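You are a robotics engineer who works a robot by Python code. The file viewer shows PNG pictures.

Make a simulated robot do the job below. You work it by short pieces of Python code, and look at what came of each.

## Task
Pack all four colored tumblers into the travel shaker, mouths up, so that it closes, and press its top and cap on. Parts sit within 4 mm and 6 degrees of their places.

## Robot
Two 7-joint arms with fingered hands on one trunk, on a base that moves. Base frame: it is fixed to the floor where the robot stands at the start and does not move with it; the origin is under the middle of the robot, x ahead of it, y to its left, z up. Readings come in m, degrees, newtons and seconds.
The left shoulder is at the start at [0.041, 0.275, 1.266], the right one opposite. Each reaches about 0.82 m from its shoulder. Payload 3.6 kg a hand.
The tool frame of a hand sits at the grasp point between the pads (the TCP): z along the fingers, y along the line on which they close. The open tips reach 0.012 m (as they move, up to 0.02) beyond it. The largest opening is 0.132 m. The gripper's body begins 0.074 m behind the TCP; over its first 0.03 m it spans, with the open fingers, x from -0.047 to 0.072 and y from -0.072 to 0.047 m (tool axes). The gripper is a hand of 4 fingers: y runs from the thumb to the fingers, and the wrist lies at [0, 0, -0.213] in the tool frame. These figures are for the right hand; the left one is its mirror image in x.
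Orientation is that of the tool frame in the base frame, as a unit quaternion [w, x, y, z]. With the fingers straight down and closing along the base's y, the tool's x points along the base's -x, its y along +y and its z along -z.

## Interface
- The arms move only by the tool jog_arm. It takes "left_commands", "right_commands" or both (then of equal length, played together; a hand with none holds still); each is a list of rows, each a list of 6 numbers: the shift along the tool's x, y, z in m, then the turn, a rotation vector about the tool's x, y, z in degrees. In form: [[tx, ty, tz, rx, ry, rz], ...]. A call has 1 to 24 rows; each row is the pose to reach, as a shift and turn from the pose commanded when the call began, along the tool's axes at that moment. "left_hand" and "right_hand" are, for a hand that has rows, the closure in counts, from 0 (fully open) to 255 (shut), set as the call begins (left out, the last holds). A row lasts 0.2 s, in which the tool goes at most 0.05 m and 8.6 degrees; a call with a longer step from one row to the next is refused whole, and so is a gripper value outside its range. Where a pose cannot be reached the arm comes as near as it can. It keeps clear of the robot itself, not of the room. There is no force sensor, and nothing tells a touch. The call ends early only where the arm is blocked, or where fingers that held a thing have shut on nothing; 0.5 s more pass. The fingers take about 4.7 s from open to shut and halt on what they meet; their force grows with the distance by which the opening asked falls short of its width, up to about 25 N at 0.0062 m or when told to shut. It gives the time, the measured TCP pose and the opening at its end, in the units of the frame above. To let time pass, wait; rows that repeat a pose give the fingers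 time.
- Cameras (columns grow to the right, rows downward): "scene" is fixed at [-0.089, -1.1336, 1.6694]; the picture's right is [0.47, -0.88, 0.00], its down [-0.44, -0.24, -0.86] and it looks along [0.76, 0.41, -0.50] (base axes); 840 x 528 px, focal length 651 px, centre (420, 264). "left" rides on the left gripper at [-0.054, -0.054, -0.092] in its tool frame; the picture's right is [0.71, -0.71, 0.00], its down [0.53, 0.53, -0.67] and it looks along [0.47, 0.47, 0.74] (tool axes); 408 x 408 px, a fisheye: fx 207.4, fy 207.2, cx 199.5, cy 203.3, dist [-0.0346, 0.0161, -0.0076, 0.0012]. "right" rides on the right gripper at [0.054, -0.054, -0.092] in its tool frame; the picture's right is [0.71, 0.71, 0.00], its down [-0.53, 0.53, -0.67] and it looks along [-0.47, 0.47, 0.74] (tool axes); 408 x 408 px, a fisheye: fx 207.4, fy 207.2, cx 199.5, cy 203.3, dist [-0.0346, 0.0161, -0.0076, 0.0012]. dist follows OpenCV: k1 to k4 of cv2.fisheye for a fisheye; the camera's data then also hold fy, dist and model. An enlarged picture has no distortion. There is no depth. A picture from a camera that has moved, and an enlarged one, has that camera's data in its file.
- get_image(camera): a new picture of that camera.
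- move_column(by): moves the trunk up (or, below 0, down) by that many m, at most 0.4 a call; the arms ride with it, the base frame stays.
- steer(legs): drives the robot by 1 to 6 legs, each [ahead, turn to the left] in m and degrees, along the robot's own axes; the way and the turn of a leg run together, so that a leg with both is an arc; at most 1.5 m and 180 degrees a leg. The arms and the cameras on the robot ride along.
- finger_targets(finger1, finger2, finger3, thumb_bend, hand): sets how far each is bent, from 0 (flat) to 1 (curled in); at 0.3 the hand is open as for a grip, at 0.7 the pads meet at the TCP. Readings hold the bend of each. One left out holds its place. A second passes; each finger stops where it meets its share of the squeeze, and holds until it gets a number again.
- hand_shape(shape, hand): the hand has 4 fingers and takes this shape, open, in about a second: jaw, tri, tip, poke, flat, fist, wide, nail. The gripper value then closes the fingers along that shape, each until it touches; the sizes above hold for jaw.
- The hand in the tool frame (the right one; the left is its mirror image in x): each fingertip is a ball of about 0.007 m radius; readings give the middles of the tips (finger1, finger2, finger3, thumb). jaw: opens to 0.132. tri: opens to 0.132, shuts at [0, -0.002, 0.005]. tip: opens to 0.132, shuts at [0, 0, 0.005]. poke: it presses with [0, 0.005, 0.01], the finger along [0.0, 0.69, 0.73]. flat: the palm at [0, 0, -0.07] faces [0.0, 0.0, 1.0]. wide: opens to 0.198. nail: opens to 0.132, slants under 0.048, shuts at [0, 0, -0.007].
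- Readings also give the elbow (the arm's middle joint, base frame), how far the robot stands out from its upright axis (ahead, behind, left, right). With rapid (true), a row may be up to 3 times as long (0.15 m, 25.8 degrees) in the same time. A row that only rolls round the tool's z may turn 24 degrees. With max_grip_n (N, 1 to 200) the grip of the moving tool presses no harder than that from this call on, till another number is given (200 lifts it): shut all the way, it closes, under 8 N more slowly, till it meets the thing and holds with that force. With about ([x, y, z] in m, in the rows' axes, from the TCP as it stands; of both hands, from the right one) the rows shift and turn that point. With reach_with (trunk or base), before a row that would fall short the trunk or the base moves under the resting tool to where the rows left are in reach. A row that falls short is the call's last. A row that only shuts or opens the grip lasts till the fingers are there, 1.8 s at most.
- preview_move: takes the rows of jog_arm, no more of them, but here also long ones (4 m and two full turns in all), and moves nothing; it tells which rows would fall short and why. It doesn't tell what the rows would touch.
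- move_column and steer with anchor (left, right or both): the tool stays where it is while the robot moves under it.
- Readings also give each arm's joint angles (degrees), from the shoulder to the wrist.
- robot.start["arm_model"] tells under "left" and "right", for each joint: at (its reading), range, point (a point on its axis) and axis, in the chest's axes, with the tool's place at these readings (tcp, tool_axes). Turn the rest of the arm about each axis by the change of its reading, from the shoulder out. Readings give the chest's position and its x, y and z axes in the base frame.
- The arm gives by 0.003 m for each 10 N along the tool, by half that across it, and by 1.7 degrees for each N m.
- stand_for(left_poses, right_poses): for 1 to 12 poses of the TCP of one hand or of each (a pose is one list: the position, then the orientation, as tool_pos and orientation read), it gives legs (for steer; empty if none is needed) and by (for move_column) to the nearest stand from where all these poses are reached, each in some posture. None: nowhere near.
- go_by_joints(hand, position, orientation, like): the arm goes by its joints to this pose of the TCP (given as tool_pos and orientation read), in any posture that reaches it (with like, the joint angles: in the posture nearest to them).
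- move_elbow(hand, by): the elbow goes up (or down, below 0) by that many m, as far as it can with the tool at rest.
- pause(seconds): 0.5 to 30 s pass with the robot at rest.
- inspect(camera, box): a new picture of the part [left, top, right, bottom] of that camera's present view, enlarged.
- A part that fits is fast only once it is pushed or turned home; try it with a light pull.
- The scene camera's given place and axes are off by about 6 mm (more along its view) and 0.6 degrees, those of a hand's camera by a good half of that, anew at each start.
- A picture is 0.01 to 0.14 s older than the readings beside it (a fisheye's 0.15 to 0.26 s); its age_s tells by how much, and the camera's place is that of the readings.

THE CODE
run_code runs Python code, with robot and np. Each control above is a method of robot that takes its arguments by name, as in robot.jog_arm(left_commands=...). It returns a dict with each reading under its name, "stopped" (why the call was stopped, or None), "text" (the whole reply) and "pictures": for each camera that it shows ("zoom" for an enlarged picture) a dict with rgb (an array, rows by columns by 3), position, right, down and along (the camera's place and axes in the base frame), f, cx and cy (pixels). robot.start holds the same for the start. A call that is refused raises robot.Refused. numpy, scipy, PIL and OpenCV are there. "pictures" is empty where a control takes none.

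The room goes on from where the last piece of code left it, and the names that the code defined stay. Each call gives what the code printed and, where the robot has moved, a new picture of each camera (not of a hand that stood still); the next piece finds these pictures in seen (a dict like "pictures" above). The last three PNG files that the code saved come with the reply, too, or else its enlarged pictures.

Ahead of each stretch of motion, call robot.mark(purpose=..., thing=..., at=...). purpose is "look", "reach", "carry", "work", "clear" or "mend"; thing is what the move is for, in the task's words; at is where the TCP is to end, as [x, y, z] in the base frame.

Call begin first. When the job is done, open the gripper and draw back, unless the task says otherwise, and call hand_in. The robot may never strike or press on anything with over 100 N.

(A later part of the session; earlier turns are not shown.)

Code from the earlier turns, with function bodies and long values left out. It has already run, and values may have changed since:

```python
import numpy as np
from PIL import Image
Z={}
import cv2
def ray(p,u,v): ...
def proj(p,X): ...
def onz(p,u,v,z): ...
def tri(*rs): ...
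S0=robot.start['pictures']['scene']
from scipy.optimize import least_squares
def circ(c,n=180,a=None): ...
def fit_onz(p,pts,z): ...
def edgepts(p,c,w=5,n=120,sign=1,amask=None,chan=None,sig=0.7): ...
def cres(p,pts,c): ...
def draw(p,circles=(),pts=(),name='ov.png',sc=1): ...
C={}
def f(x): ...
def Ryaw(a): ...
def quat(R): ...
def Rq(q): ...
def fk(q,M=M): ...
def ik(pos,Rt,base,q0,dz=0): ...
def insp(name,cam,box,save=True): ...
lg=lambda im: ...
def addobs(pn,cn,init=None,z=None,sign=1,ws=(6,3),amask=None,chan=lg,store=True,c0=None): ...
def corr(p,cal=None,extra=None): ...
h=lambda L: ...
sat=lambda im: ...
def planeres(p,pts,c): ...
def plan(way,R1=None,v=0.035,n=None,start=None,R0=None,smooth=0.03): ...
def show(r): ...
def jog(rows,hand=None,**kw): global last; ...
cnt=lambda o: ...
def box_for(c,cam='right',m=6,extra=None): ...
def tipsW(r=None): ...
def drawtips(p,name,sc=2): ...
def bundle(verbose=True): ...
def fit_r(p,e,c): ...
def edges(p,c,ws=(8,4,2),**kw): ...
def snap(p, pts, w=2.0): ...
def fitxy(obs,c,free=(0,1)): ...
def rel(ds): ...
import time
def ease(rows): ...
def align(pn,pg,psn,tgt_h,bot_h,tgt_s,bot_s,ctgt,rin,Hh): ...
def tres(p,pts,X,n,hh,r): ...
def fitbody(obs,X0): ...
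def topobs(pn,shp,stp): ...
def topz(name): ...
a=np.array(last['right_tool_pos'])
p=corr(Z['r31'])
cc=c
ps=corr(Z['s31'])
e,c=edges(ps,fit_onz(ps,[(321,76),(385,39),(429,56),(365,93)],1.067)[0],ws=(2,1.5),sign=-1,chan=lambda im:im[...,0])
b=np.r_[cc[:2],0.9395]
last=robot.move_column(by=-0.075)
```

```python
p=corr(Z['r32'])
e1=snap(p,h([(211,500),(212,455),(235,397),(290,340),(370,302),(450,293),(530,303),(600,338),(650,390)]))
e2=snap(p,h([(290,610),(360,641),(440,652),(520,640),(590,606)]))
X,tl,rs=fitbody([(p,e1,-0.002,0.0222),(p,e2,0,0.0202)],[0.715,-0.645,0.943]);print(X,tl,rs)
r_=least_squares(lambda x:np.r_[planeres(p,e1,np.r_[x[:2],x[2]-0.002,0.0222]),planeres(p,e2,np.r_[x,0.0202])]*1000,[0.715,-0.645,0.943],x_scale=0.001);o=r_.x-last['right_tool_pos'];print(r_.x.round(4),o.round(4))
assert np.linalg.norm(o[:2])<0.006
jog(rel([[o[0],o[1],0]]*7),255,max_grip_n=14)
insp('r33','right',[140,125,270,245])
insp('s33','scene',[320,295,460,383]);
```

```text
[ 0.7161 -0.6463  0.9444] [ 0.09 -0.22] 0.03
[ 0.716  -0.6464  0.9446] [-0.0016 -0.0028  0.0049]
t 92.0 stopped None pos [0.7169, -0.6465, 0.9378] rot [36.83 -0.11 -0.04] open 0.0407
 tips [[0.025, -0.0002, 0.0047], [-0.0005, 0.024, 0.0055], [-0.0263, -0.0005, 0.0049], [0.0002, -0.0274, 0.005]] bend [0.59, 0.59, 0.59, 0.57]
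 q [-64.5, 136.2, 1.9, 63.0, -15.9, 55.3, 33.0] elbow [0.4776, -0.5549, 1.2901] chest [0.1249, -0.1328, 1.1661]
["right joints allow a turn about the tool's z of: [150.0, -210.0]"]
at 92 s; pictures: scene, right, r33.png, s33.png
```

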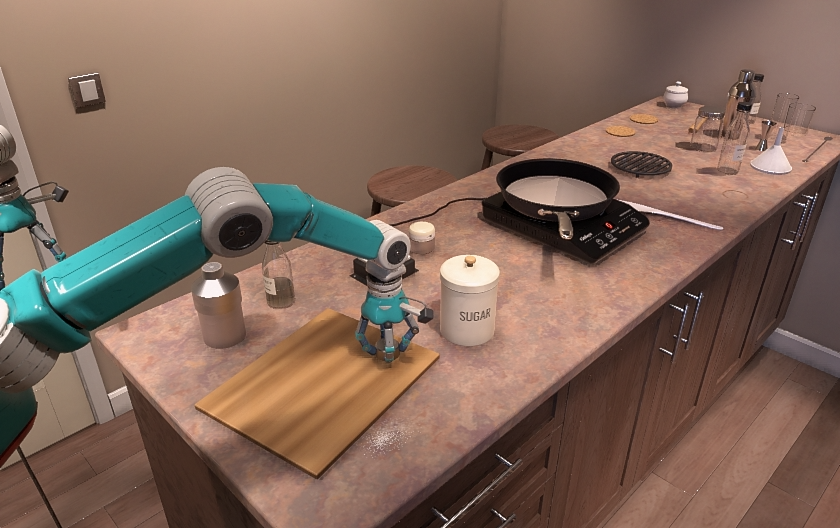

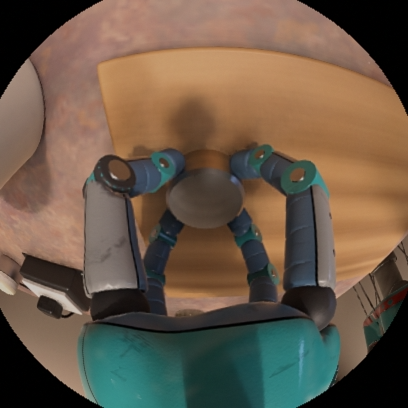

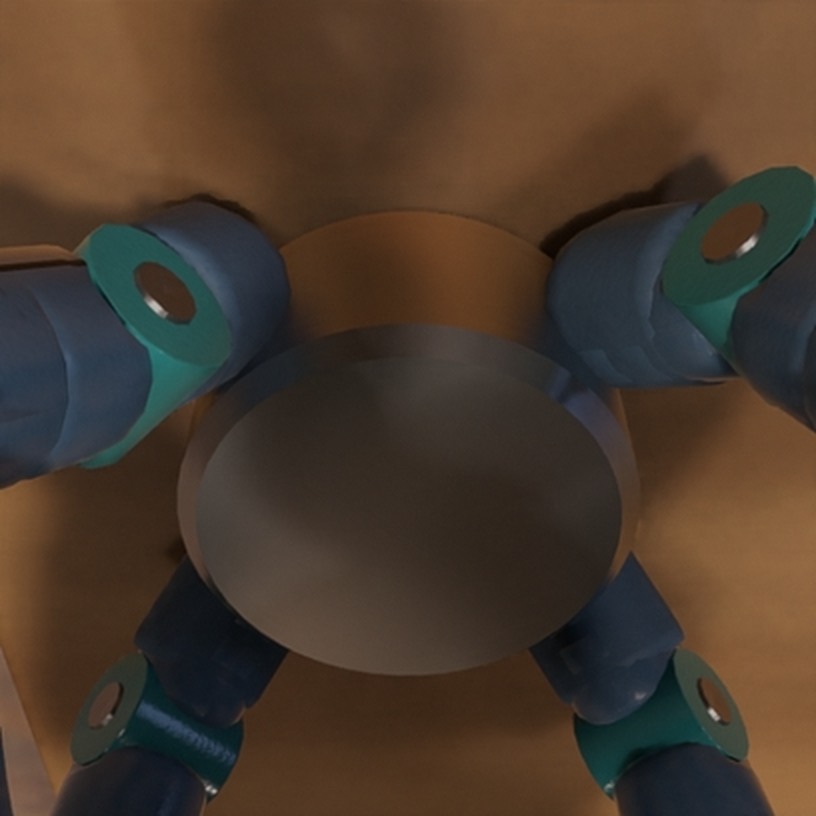

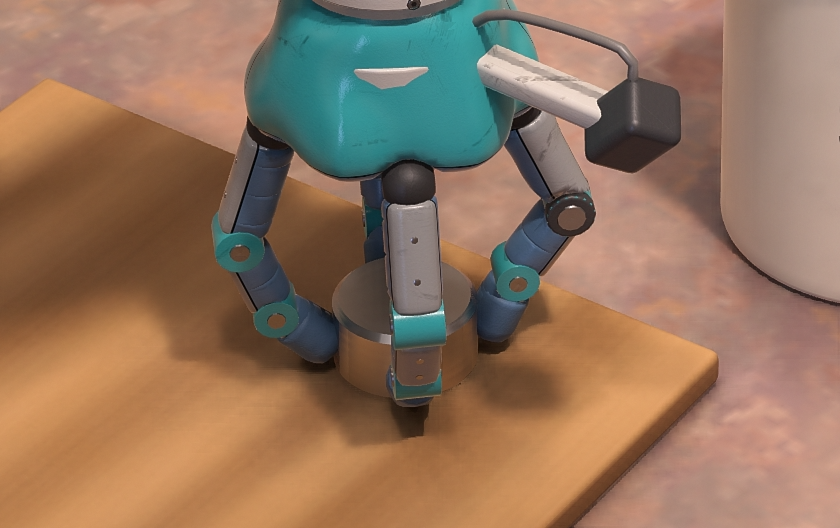

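```python
p=corr(Z['r33'])
e1=snap(p,h([(275,358),(330,334),(410,324),(480,331),(540,356)]))
e2=snap(p,h([(225,598),(290,650),(350,670),(410,676),(480,668),(540,642),(590,602)]))
r_=least_squares(lambda x:np.r_[planeres(p,e1,np.r_[x[:2],x[2]-0.002,0.0222]),planeres(p,e2,np.r_[x,0.0202])]*1000,[0.715,-0.645,0.943],x_scale=0.001,loss='soft_l1',f_scale=0.1);off=r_.x-last['right_tool_pos'];print(r_.x.round(4),off.round(4))
assert np.linalg.norm(off[:2])<0.004
a=np.array(last['right_tool_pos']);b=np.r_[np.array([0.6314,-0.3333])-off[:2],1.0965]
rows=ease(plan([[a[0],a[1],1.0],[0.665,-0.45,1.118],[b[0],b[1],1.118],b],R1=Ryaw(36.85),v=0.033,smooth=0.02));print(len(rows))
t=robot.preview_move(right_commands=rows)['text'];print(t);assert t.startswith('every')
robot.mark(purpose='carry',thing='shaker cap',at=[float(b[0]),float(b[1]),1.08])
jog(rows);time.sleep(0.5)
insp('r34','right',[135,105,275,245])
insp('s34','scene',[150,235,290,323]);
```

```text
[ 0.7176 -0.6471  0.9448] [ 0.0007 -0.0006  0.007 ]
19
every row is in reach
right fingertips at the last pose, as now bent (base frame): [[0.609, -0.348, 1.092], [0.615, -0.313, 1.092], [0.65, -0.317, 1.092], [0.645, -0.354, 1.092]]
t 96.1 stopped None pos [0.6296, -0.3333, 1.0961] rot [36.83 -0.22 -0.07] open 0.0407
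 tips [[0.025, -0.0002, 0.0047], [-0.0005, 0.024, 0.0055], [-0.0263, -0.0005, 0.0049], [-0.0005, -0.0259, 0.0052]] bend [0.59, 0.59, 0.59, 0.57]
 q [-28.2, 136.8, 31.6, 105.9, -50.4, 73.6, 103.6] elbow [0.4326, -0.5351, 1.375] chest [0.1251, -0.1329, 1.1659]
["right joints allow a turn about the tool's z of: [70.0, -280.0]"]
at 96 s; pictures: scene, right, r34.png, s34.png
```

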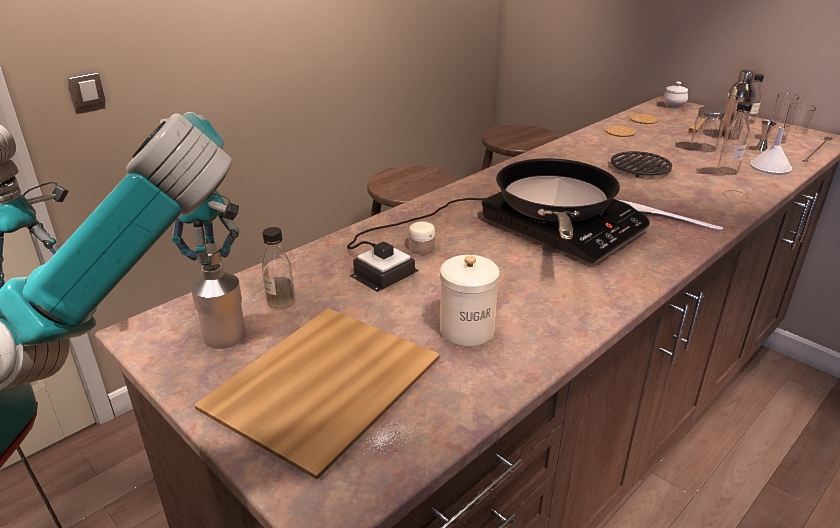

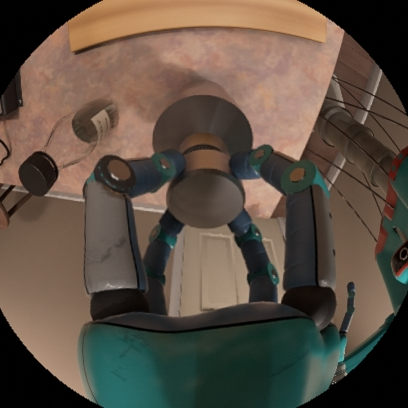

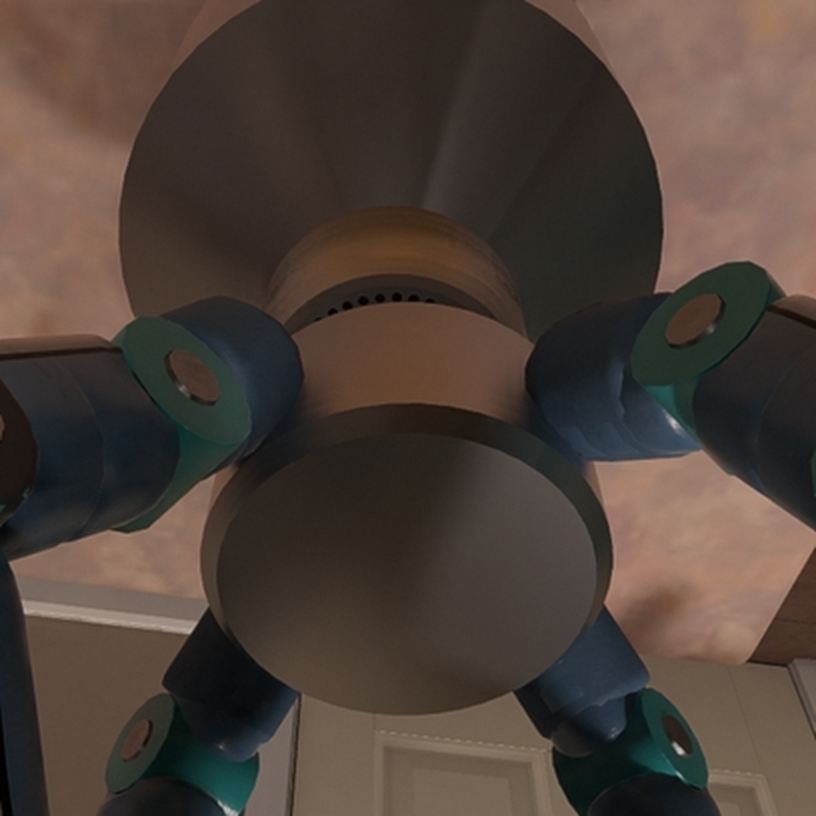

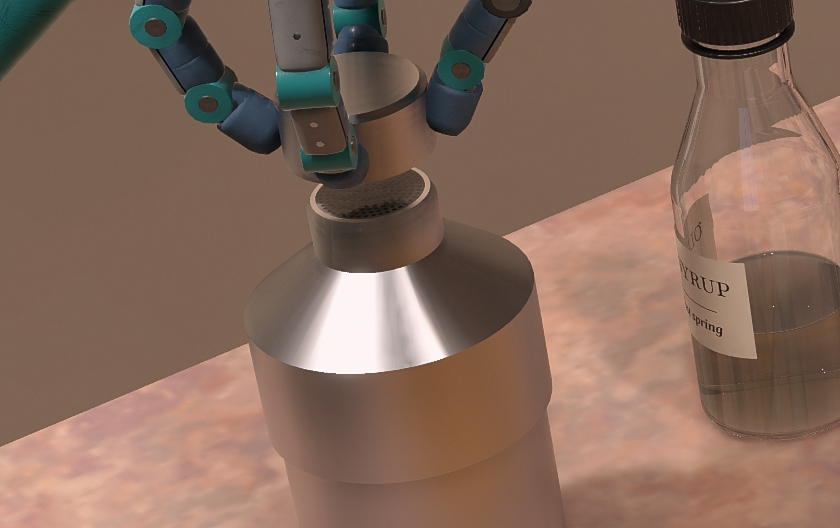

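```python
p=corr(Z['r34']);ps=corr(Z['s34'])
e1=snap(p,h([(300,425),(345,409),(405,403),(470,411),(520,429)]),1.5)
e1b=snap(p,h([(216,497),(203,530),(200,565),(205,595)]),1.5);e1c=snap(p,h([(598,502),(609,535),(612,565),(608,592)]),1.5)
e2=snap(p,h([(250,657),(300,692),(350,709),(408,715),(470,708),(515,692),(560,661)]),1.5)
e3=snap(p,h([(305,327),(350,309),(400,302),(450,305),(500,322)]),1.5)
print('cap',fitbody([(p,e1,-0.002,0.0222),(p,e1b,-0.002,0.0222),(p,e1c,-0.002,0.0222),(p,e2,0,0.0202),(p,e3,-0.0225,0.0222)],[0.631,-0.333,1.102]))
p33=corr(Z['r32'])
print('cap on board',fitbody([(p33,snap(p33,h([(211,500),(212,455),(235,397),(290,340),(370,302),(450,293),(530,303),(600,338),(650,390)])),-0.002,0.0222),(p33,snap(p33,h([(290,610),(360,641),(440,652),(520,640),(590,606)])),0,0.0202),(p33,snap(p33,h([(290,235),(350,198),(440,183),(520,198),(590,243)])),-0.0225,0.0222)],[0.715,-0.645,0.943]))
r_=least_squares(lambda x:np.r_[planeres(p,np.vstack([e1,e1b,e1c]),np.r_[x[:2],x[2]-0.002,0.0222]),planeres(p,e2,np.r_[x,0.0202])]*1000,[0.631,-0.333,1.102],x_scale=0.001,loss='soft_l1',f_scale=0.1);capc=r_.x;print('cap level',capc.round(4))
g1=snap(p,h([(133,305),(119,225),(130,145),(170,70),(235,17)]),1.5);g2=snap(p,h([(550,16),(610,70),(650,145),(663,225),(656,285)]),1.5)
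g3=snap(p,h([(278,265),(320,224),(390,207),(450,219),(500,257)]),1.5);g4=snap(p,h([(300,308),(340,283),(395,274),(445,283),(485,308)]),1.5)
r2=least_squares(lambda x:np.r_[planeres(p,np.vstack([g1,g2]),np.r_[x[:2],x[2]-0.0378,0.0426]),planeres(p,g3,np.r_[x[:2],x[2]-0.017,0.019]),planeres(p,g4,np.r_[x,0.0175])]*1000,[0.631,-0.333,1.067],x_scale=0.001,loss='soft_l1',f_scale=0.1);print('neck',r2.x.round(4),np.median(abs(r2.fun)))
for e,c in ((np.vstack([g1,g2]),[1.0292,0.0426]),(g3,[1.050,0.019]),(g4,[1.067,0.0175])):print(fitxy([(p,e)],np.r_[0.631,-0.333,c]))
k1=snap(ps,[(370,181),(390,176),(410,168),(428,156),(435,143)],1.5);k2=snap(ps,[(352,123),(380,118),(405,107),(422,92)],1.5);k3=snap(ps,[(340,54),(370,52),(395,55),(412,62)],1.5)
print('scene cap',fitxy([(ps,k1)],np.r_[capc[:2],capc[2]-0.0225,0.0222],(0,2)),fitxy([(ps,k2)],np.r_[capc[:2],capc[2]-0.002,0.0222],(0,2)),fitxy([(ps,k3)],np.r_[capc,0.0202],(0,2)))
draw(ps,[np.r_[capc[:2],capc[2]-0.0225,0.0222],np.r_[capc,0.0202],np.r_[r2.x,0.0175]],name='a.png',sc=2)
```

```text
cap (array([ 0.63  , -0.3327,  1.1021]), array([ 0.74, -0.37]), np.float64(0.03))
cap on board (array([ 0.7161, -0.6461,  0.9441]), array([ 0.07, -0.5 ]), np.float64(0.03))
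cap level [ 0.63   -0.3329  1.1023]
neck [ 0.6309 -0.3336  1.0651] 0.1498247551662162
(array([ 0.63088669, -0.33365187,  1.0292    ,  0.0426    ]), np.float64(0.23))
(array([ 0.6308044 , -0.33425725,  1.05      ,  0.019     ]), np.float64(0.19))
(array([ 0.63086452, -0.33460295,  1.067     ,  0.0175    ]), np.float64(0.09))
scene cap (array([ 0.63164547, -0.3328562 ,  1.08239679,  0.0222    ]), np.float64(0.09)) (array([ 0.6322803 , -0.3328562 ,  1.10228963,  0.0222    ]), np.float64(0.07)) (array([ 0.65791272, -0.3328562 ,  1.11216923,  0.0202    ]), np.float64(1.65))
at 96 s; pictures: a.png
```

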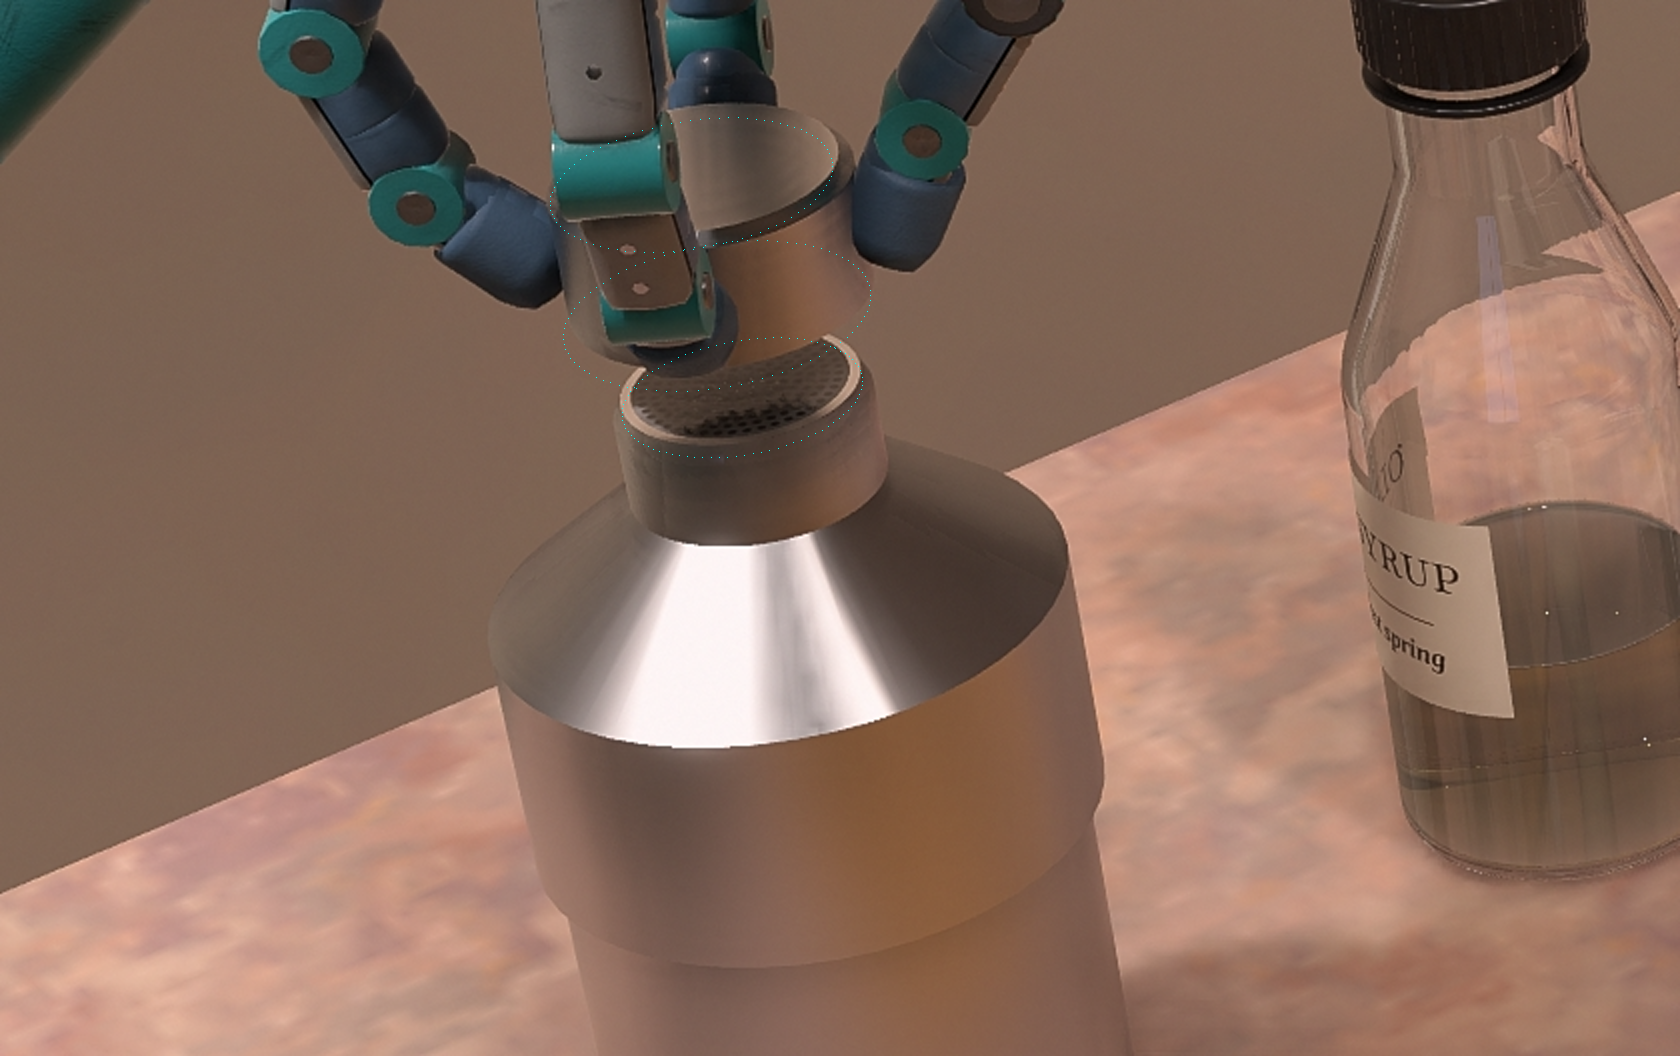

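```python
robot.mark(purpose='work',thing='press the cap on',at=[0.631,-0.334,1.066])
jog(rel([[0.0011,-0.0009,-z] for z in (0.003,0.008,0.012,0.016,0.02,0.024,0.028,0.031,0.032)]));time.sleep(0.4)
insp('r35','right',[135,105,275,245])
insp('s35','scene',[150,235,290,323]);
```

```text
t 98.1 stopped None pos [0.6306, -0.3324, 1.0651] rot [36.83 -0.22 -0.07] open 0.0407
 tips [[0.025, -0.0002, 0.0047], [-0.0005, 0.024, 0.0055], [-0.0263, -0.0005, 0.0049], [-0.0005, -0.0259, 0.0052]] bend [0.59, 0.59, 0.59, 0.57]
 q [-31.7, 137.6, 30.3, 107.9, -52.0, 67.9, 104.2] elbow [0.4378, -0.5314, 1.3675] chest [0.1249, -0.1326, 1.1659]
["right joints allow a turn about the tool's z of: [70.0, -280.0]"]
at 98 s; pictures: scene, right, r35.png, s35.png
```

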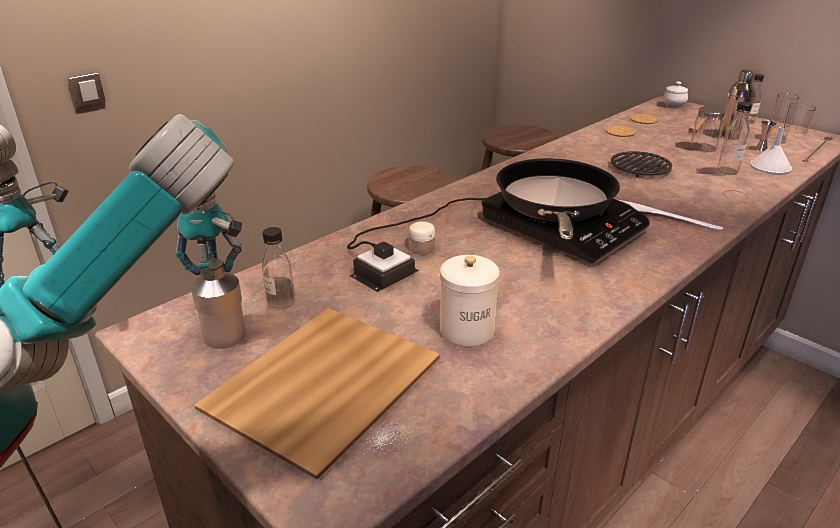

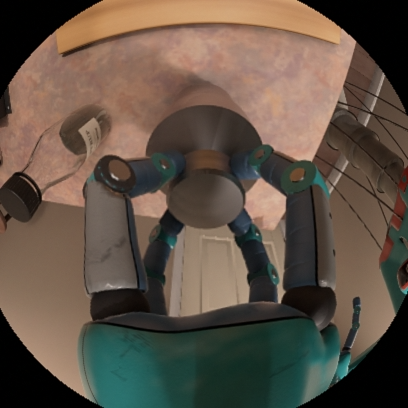

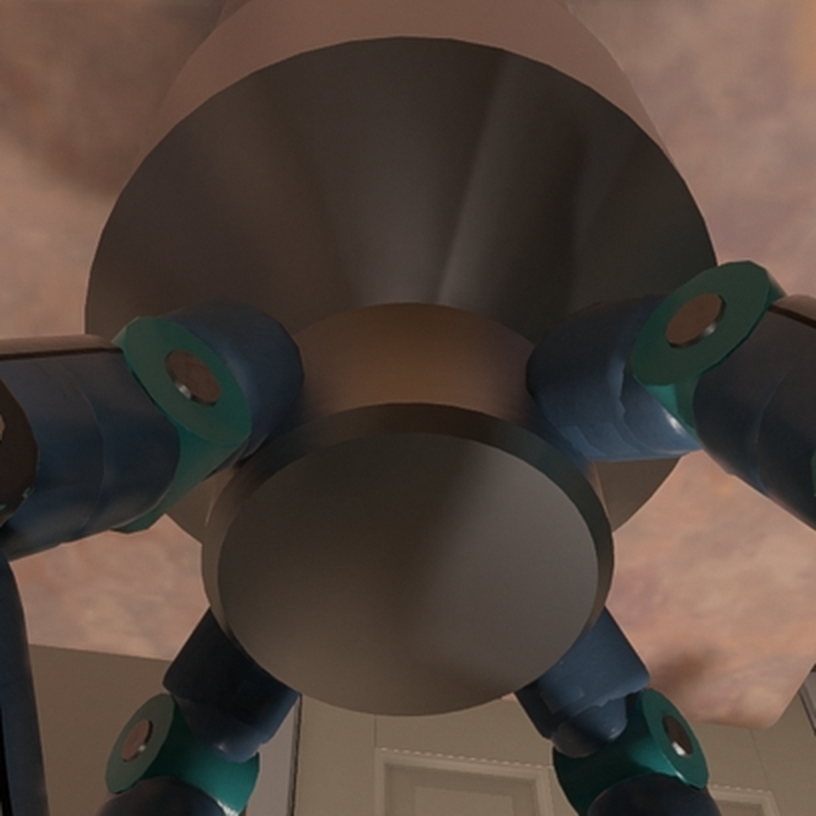

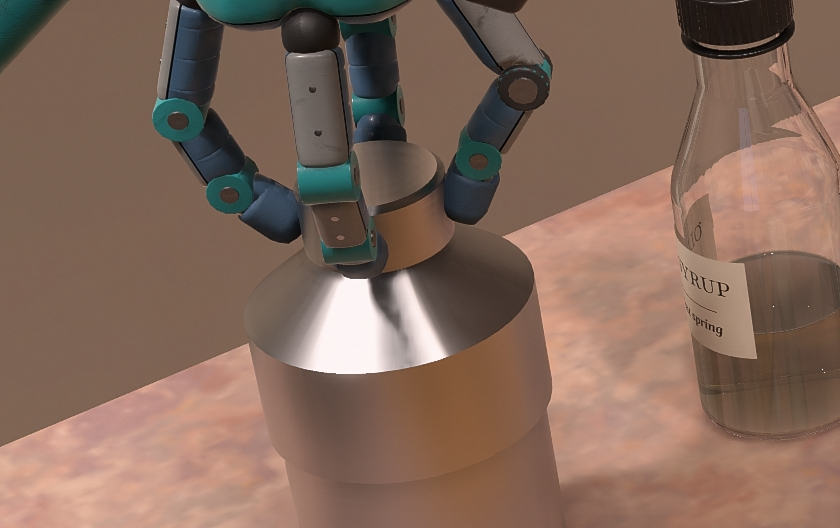

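```python
jog(rel([[0,0,-z] for z in (0.002,0.004,0.006,0.008,0.0095,0.01)]));time.sleep(0.4)
insp('r36','right',[135,105,275,245])
insp('s36','scene',[150,235,290,323]);print(topz('s36'))
insp('s36b','scene',[150,262,290,350],False);
```

```text
t 99.6 stopped None pos [0.6297, -0.3312, 1.0627] rot [36.98 -0.51 -0.29] open 0.0415
 tips [[0.0253, 0.0, 0.0035], [-0.0005, 0.024, 0.0055], [-0.0255, -0.0004, 0.0044], [-0.0003, -0.026, 0.0039]] bend [0.59, 0.6, 0.59, 0.57]
 q [-32.1, 137.9, 30.1, 108.1, -52.3, 67.1, 104.2] elbow [0.4385, -0.5278, 1.3712] chest [0.1238, -0.1322, 1.1652]
["right joints allow a turn about the tool's z of: [70.0, -280.0]"]
(np.float64(1.03), np.float64(1.029))
at 100 s; pictures: scene, r36.png, s36.png
```

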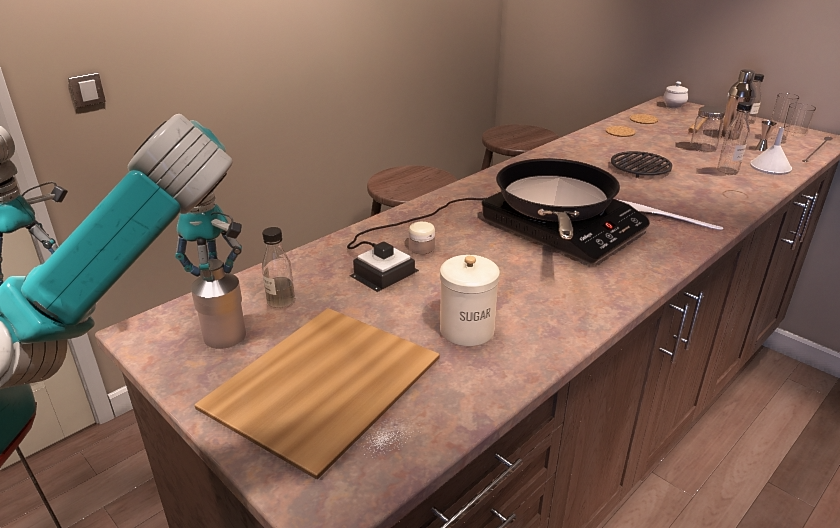

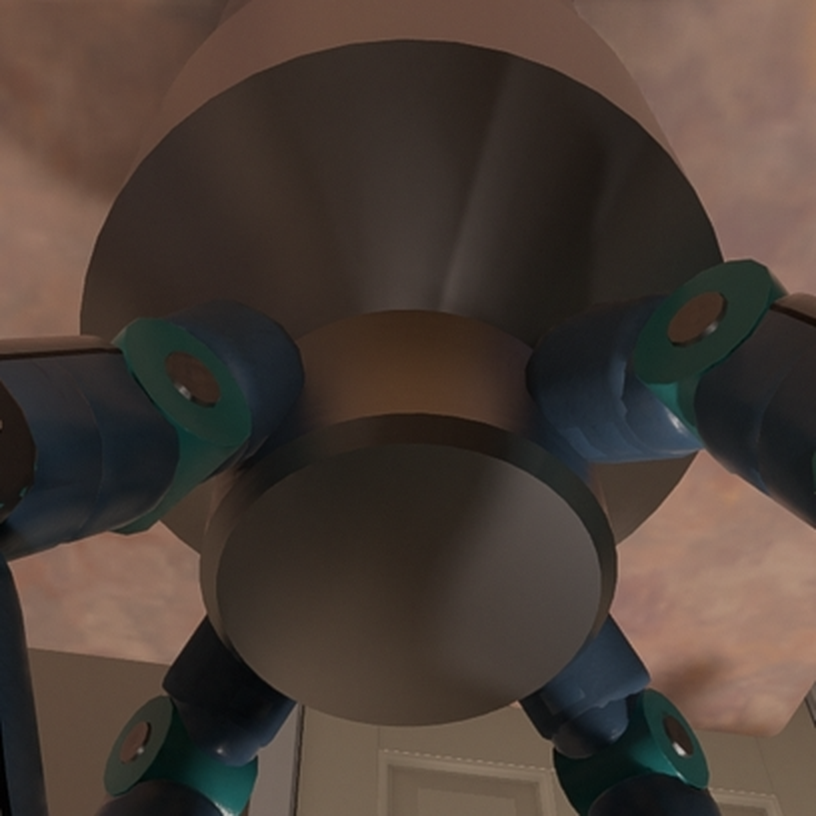

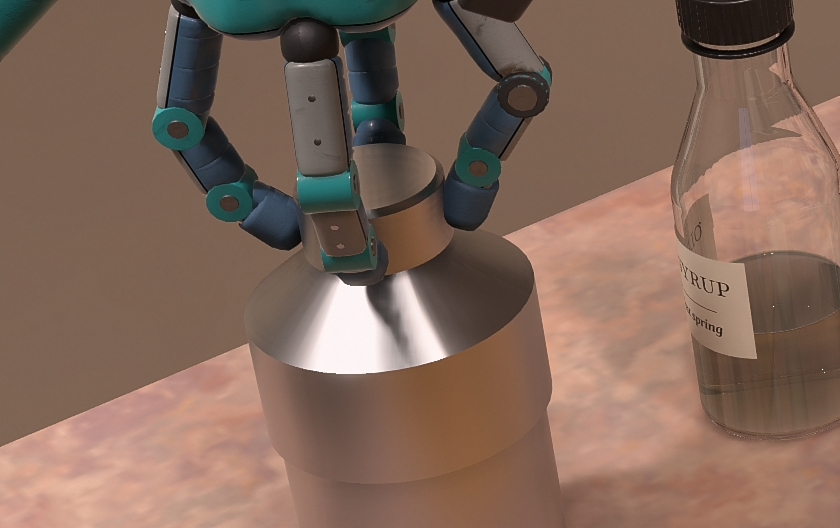

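```python
robot.mark(purpose='work',thing='check the cap with a light pull',at=[0.631,-0.333,1.065])
jog(rel([[0,0,z] for z in (0.004,0.008,0.0105,0.0116,0.0118)]));time.sleep(0.4)
insp('r37','right',[135,105,275,245])
insp('s37','scene',[150,235,290,323]);print(topz('s37'))
Image.fromarray(np.hstack([cv2.resize(Z[k]['rgb'][120:300,350:490],None,fx=4,fy=4,interpolation=cv2.INTER_CUBIC) for k in ('s35','s36','s37')])).save('a.png')
```

```text
t 100.8 stopped None pos [0.6308, -0.3333, 1.065] rot [36.83 -0.11 -0.04] open 0.0414
 tips [[0.0257, 0.0001, 0.0049], [-0.0005, 0.024, 0.0055], [-0.0263, 0.0003, 0.0038], [-0.0003, -0.026, 0.0039]] bend [0.59, 0.6, 0.59, 0.57]
 q [-31.5, 137.6, 29.9, 107.9, -51.8, 67.9, 103.9] elbow [0.4359, -0.5313, 1.3701] chest [0.1251, -0.1311, 1.1655]
["right joints allow a turn about the tool's z of: [70.0, -280.0]"]
(np.float64(1.0305), np.float64(1.0286))
at 101 s; pictures: scene, r37.png, s37.png, a.png
```

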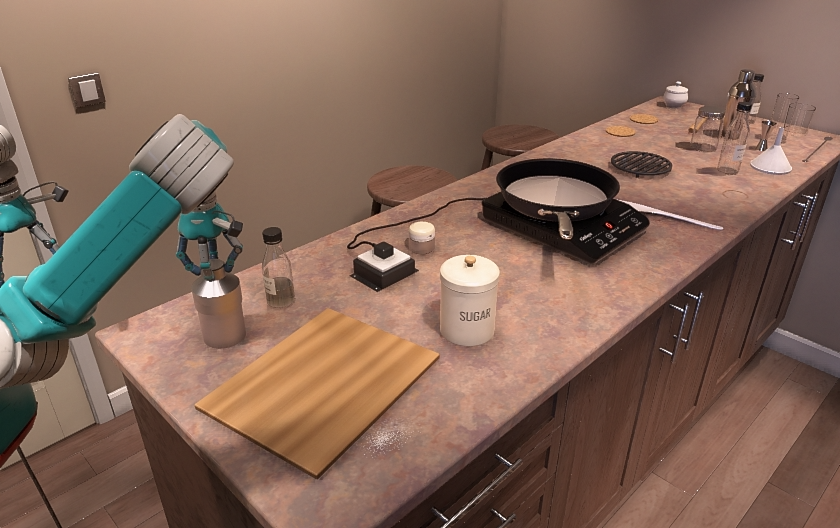

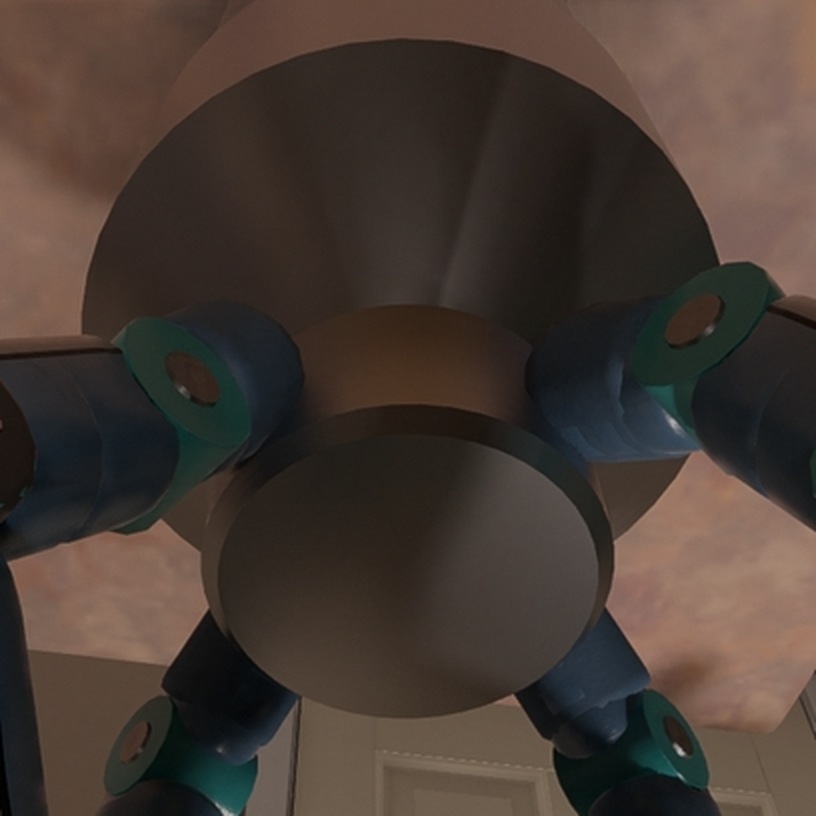

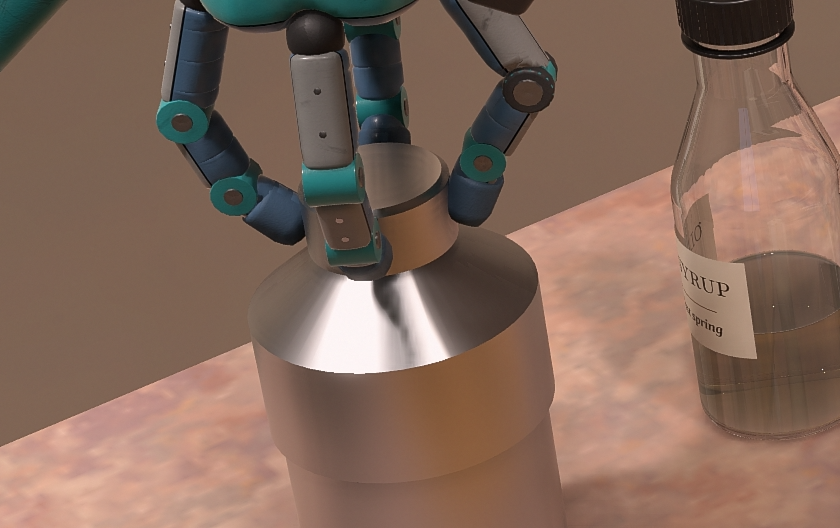

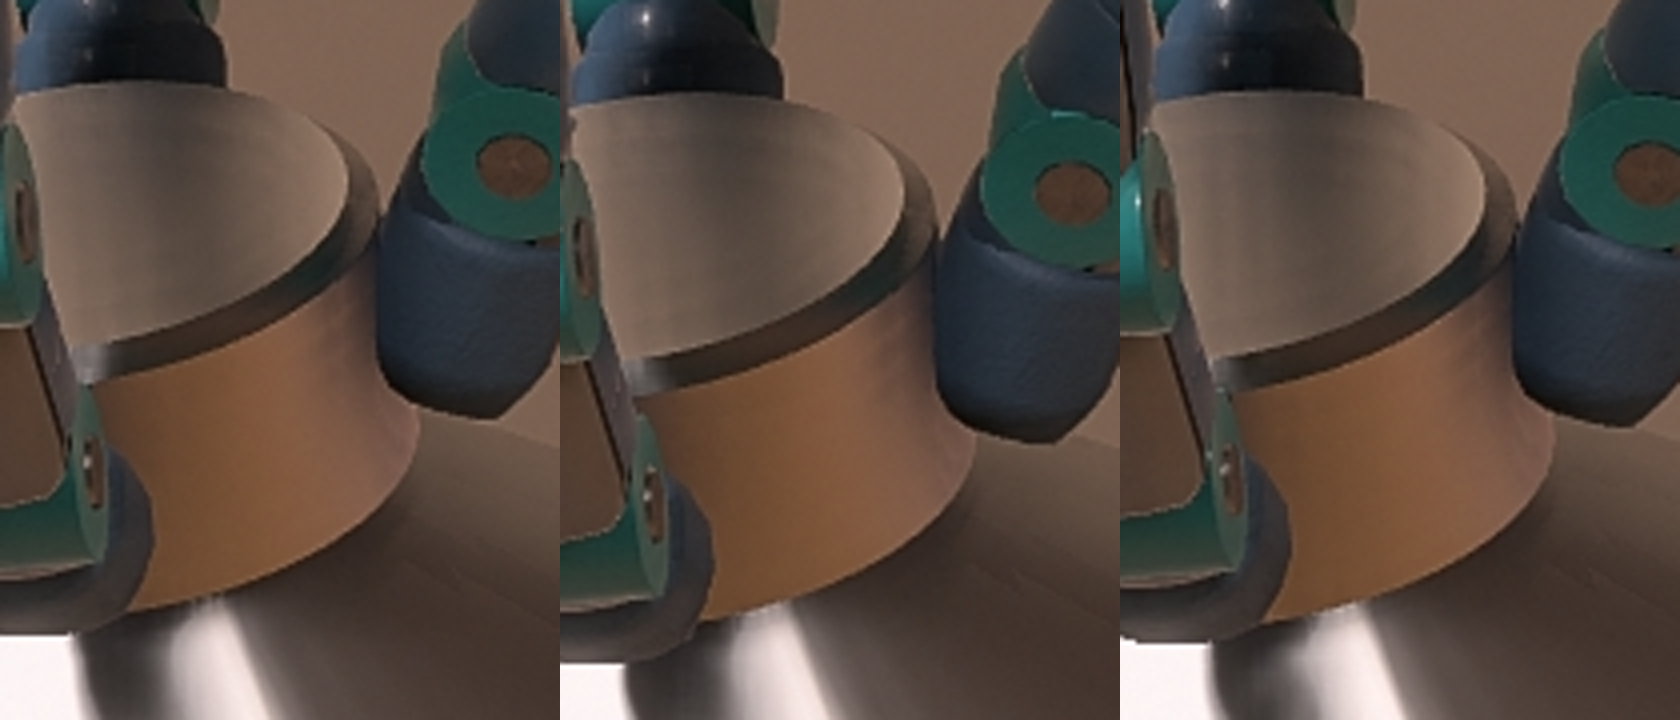

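```python
robot.mark(purpose='clear',thing='closed shaker',at=[0.58,-0.45,1.17])
jog(rel([[0,0,-0.0015],[0,0,-0.003]]))
jog(rel([[0,0,z] for z in (0,0.0003,0.0006,0.001,0.002,0.008)]),cnt(0.075))
assert last['right_opening']>0.062
a=np.array(last['right_tool_pos'])
rows=plan([[a[0],a[1],1.135],[0.58,-0.45,1.17]],v=0.03,smooth=0.025)
t=robot.preview_move(right_commands=rows)['text'];assert t.startswith('every'),t
jog(rows,0)
insp('s38','scene',[150,252,290,355])
insp('r38','right',box_for(np.array([0.631,-0.333,1.075,0.03]),m=8,extra=[np.array([0.631,-0.333,0.911,0.045]),np.array([0.631,-0.333,1.03,0.045])]))
ps=corr(Z['s38']);print(topz('s38'))
Image.fromarray(np.vstack([S0['rgb'][200:480,100:560],robot.get_image(camera='scene')['pictures']['scene']['rgb'][200:480,100:560]])).resize((920,1120),Image.LANCZOS).save('cmp.png')
```

```text
t 101.5 stopped None pos [0.6303, -0.3314, 1.0658] rot [36.98 -0.22 -0.07] open 0.0414
 tips [[0.0257, 0.0001, 0.0049], [-0.0005, 0.024, 0.0055], [-0.0263, 0.0003, 0.0038], [-0.0003, -0.026, 0.0039]] bend [0.59, 0.6, 0.59, 0.57]
 q [-31.6, 137.8, 29.9, 108.0, -51.9, 67.6, 104.0] elbow [0.4387, -0.5313, 1.3701] chest [0.1233, -0.1318, 1.1654]
["right joints allow a turn about the tool's z of: [70.0, -280.0]"]
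t 104.1 stopped None pos [0.6302, -0.334, 1.0725] rot [36.94 -0.22 -0.07] open 0.0744
 tips [[0.0437, 0.0002, 0.0055], [0.0004, 0.0446, 0.0062], [-0.0442, 0.0002, 0.0043], [-0.0003, -0.0444, 0.0045]] bend [0.48, 0.47, 0.48, 0.47]
 q [-30.4, 137.5, 29.8, 107.6, -51.5, 69.0, 103.8] elbow [0.4373, -0.5328, 1.3733] chest [0.1235, -0.1322, 1.1654]
["right joints allow a turn about the tool's z of: [70.0, -280.0]"]
t 106.4 stopped None pos [0.5824, -0.4504, 1.1694] rot [36.94 -0.25  0.04] open 0.1314
 tips [[0.0732, -0.0007, 0.0044], [0.0, 0.0729, 0.0052], [-0.0736, -0.0001, 0.0051], [0.0003, -0.0725, 0.0054]] bend [0.3, 0.3, 0.3, 0.3]
 q [0.6, 105.2, 31.7, 109.1, -63.8, 112.2, 106.0] elbow [0.4008, -0.6479, 1.2633] chest [0.1241, -0.1325, 1.1652]
["right joints allow a turn about the tool's z of: [60.0, -280.0]"]
(np.float64(1.0221), np.float64(1.0272))
at 106 s; pictures: scene, right, s38.png, r38.png, cmp.png
```

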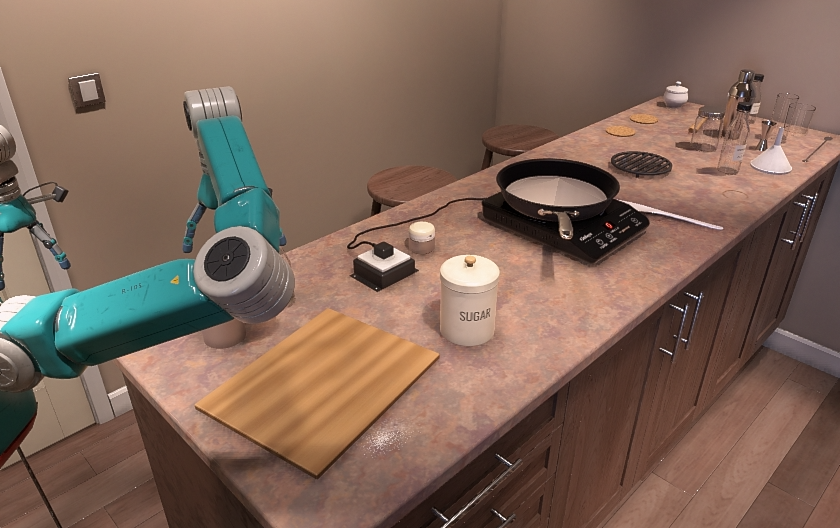

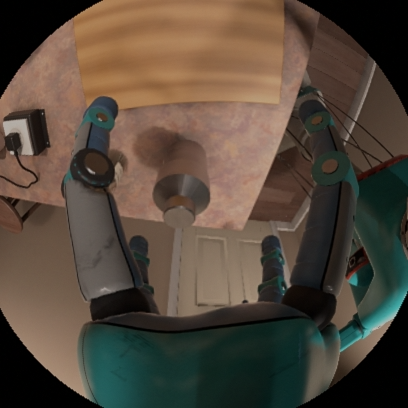

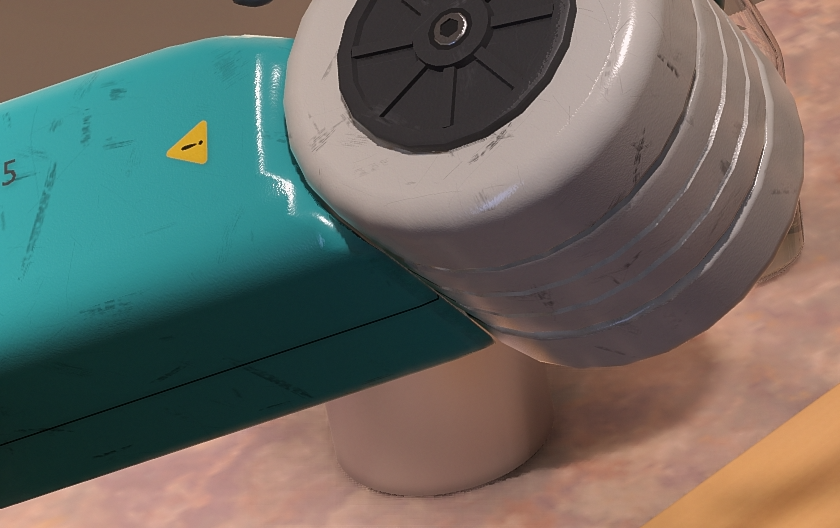

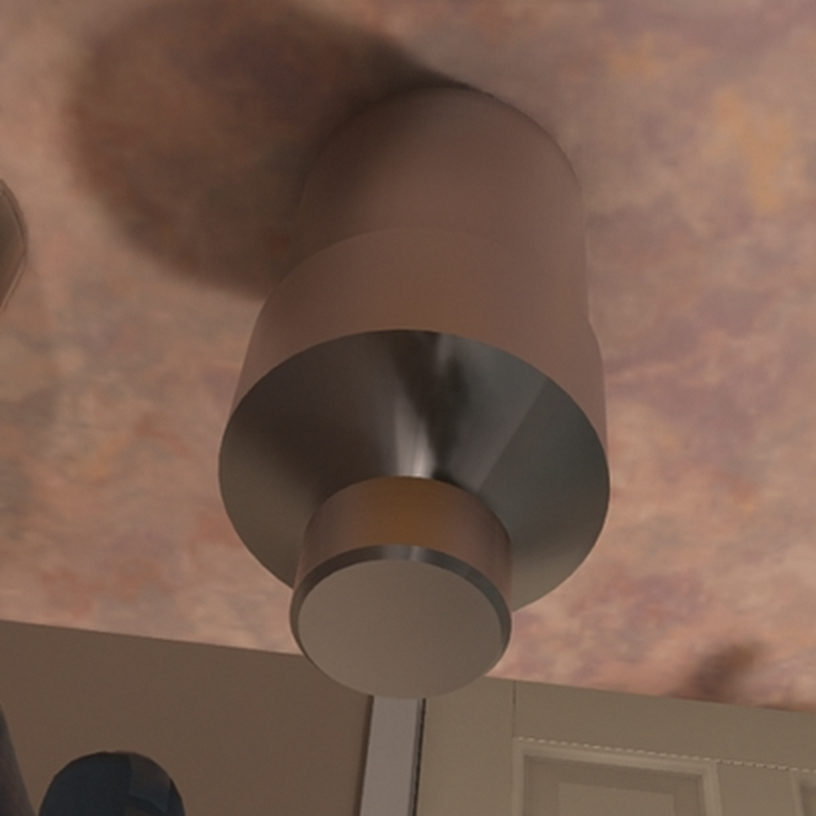

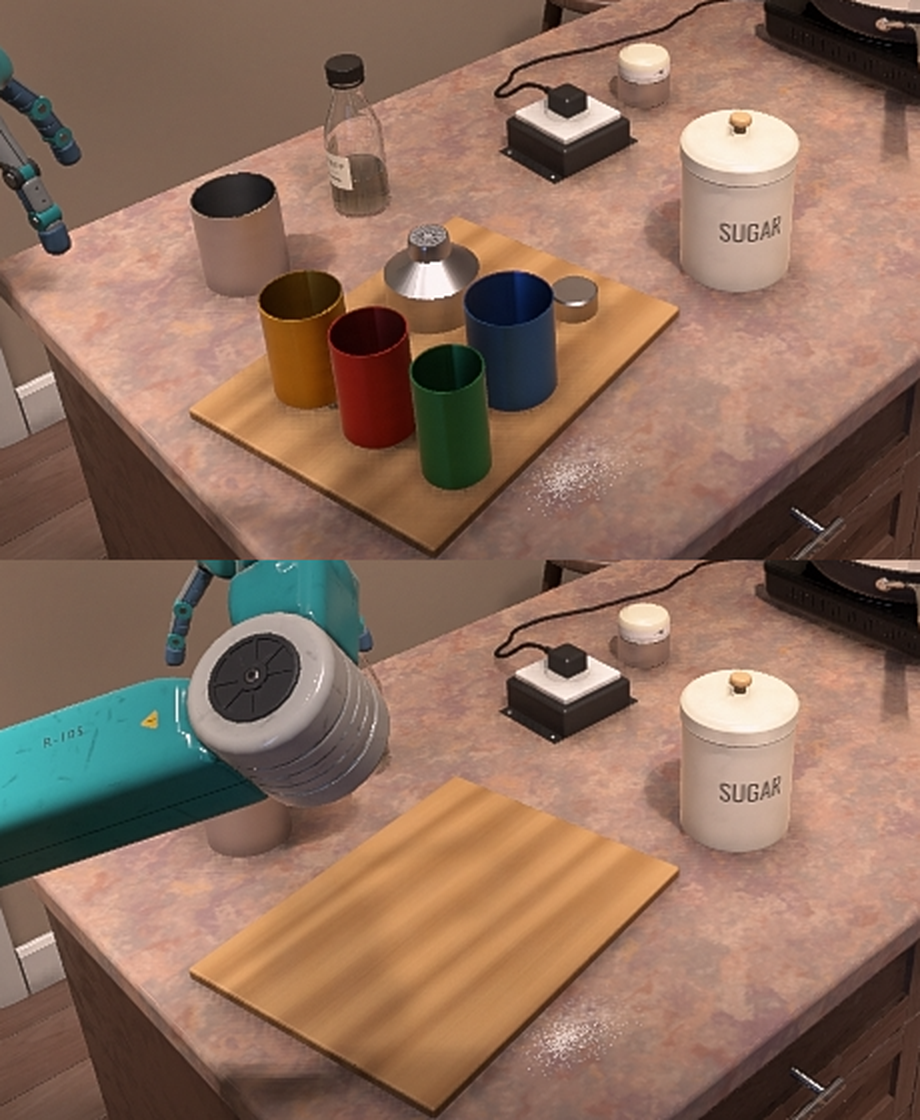

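```python
p=corr(Z['r38'])
g1=snap(p,h([(285,580),(240,530),(219,465),(240,402),(310,349),(410,330),(500,349),(575,402),(609,490),(590,553),(530,602)]))
g2=snap(p,h([(280,283),(330,247),(420,227),(490,238),(540,265)]))
c1=snap(p,h([(291,630),(299,587),(340,555),(400,545),(460,559),(500,592),(511,630)]))
c2=snap(p,h([(315,663),(350,688),(400,698),(450,692),(490,668)]))
c3=snap(p,h([(330,500),(365,481),(410,477),(455,486),(490,510)]))
b1=snap(p,h([(370,108),(410,90),(450,86),(490,96),(530,122)]))
print('top',fitbody([(p,g1,0,0.0426),(p,g2,-0.0398,0.0426)],[0.631,-0.333,1.029]))
print('cap',fitbody([(p,c1,-0.002,0.0222),(p,c2,0,0.0202),(p,c3,-0.0225,0.0222)],[0.631,-0.333,1.071]))
print('base',fitxy([(p,b1)],np.r_[0.631,-0.333,0.9113,0.0395]))
```

```text
top (array([ 0.6311, -0.3359,  1.0302]), array([ 0.12, -0.09]), np.float64(0.05))
cap (array([ 0.6324, -0.3318,  1.0683]), array([ 0.11, -0.38]), np.float64(0.06))
base (array([ 0.62990219, -0.33487852,  0.9113    ,  0.0395    ]), np.float64(0.16))
at 106 s; pictures: none, as the robot has not moved
```

Request:
hand_in()

```text
Handed in.
```

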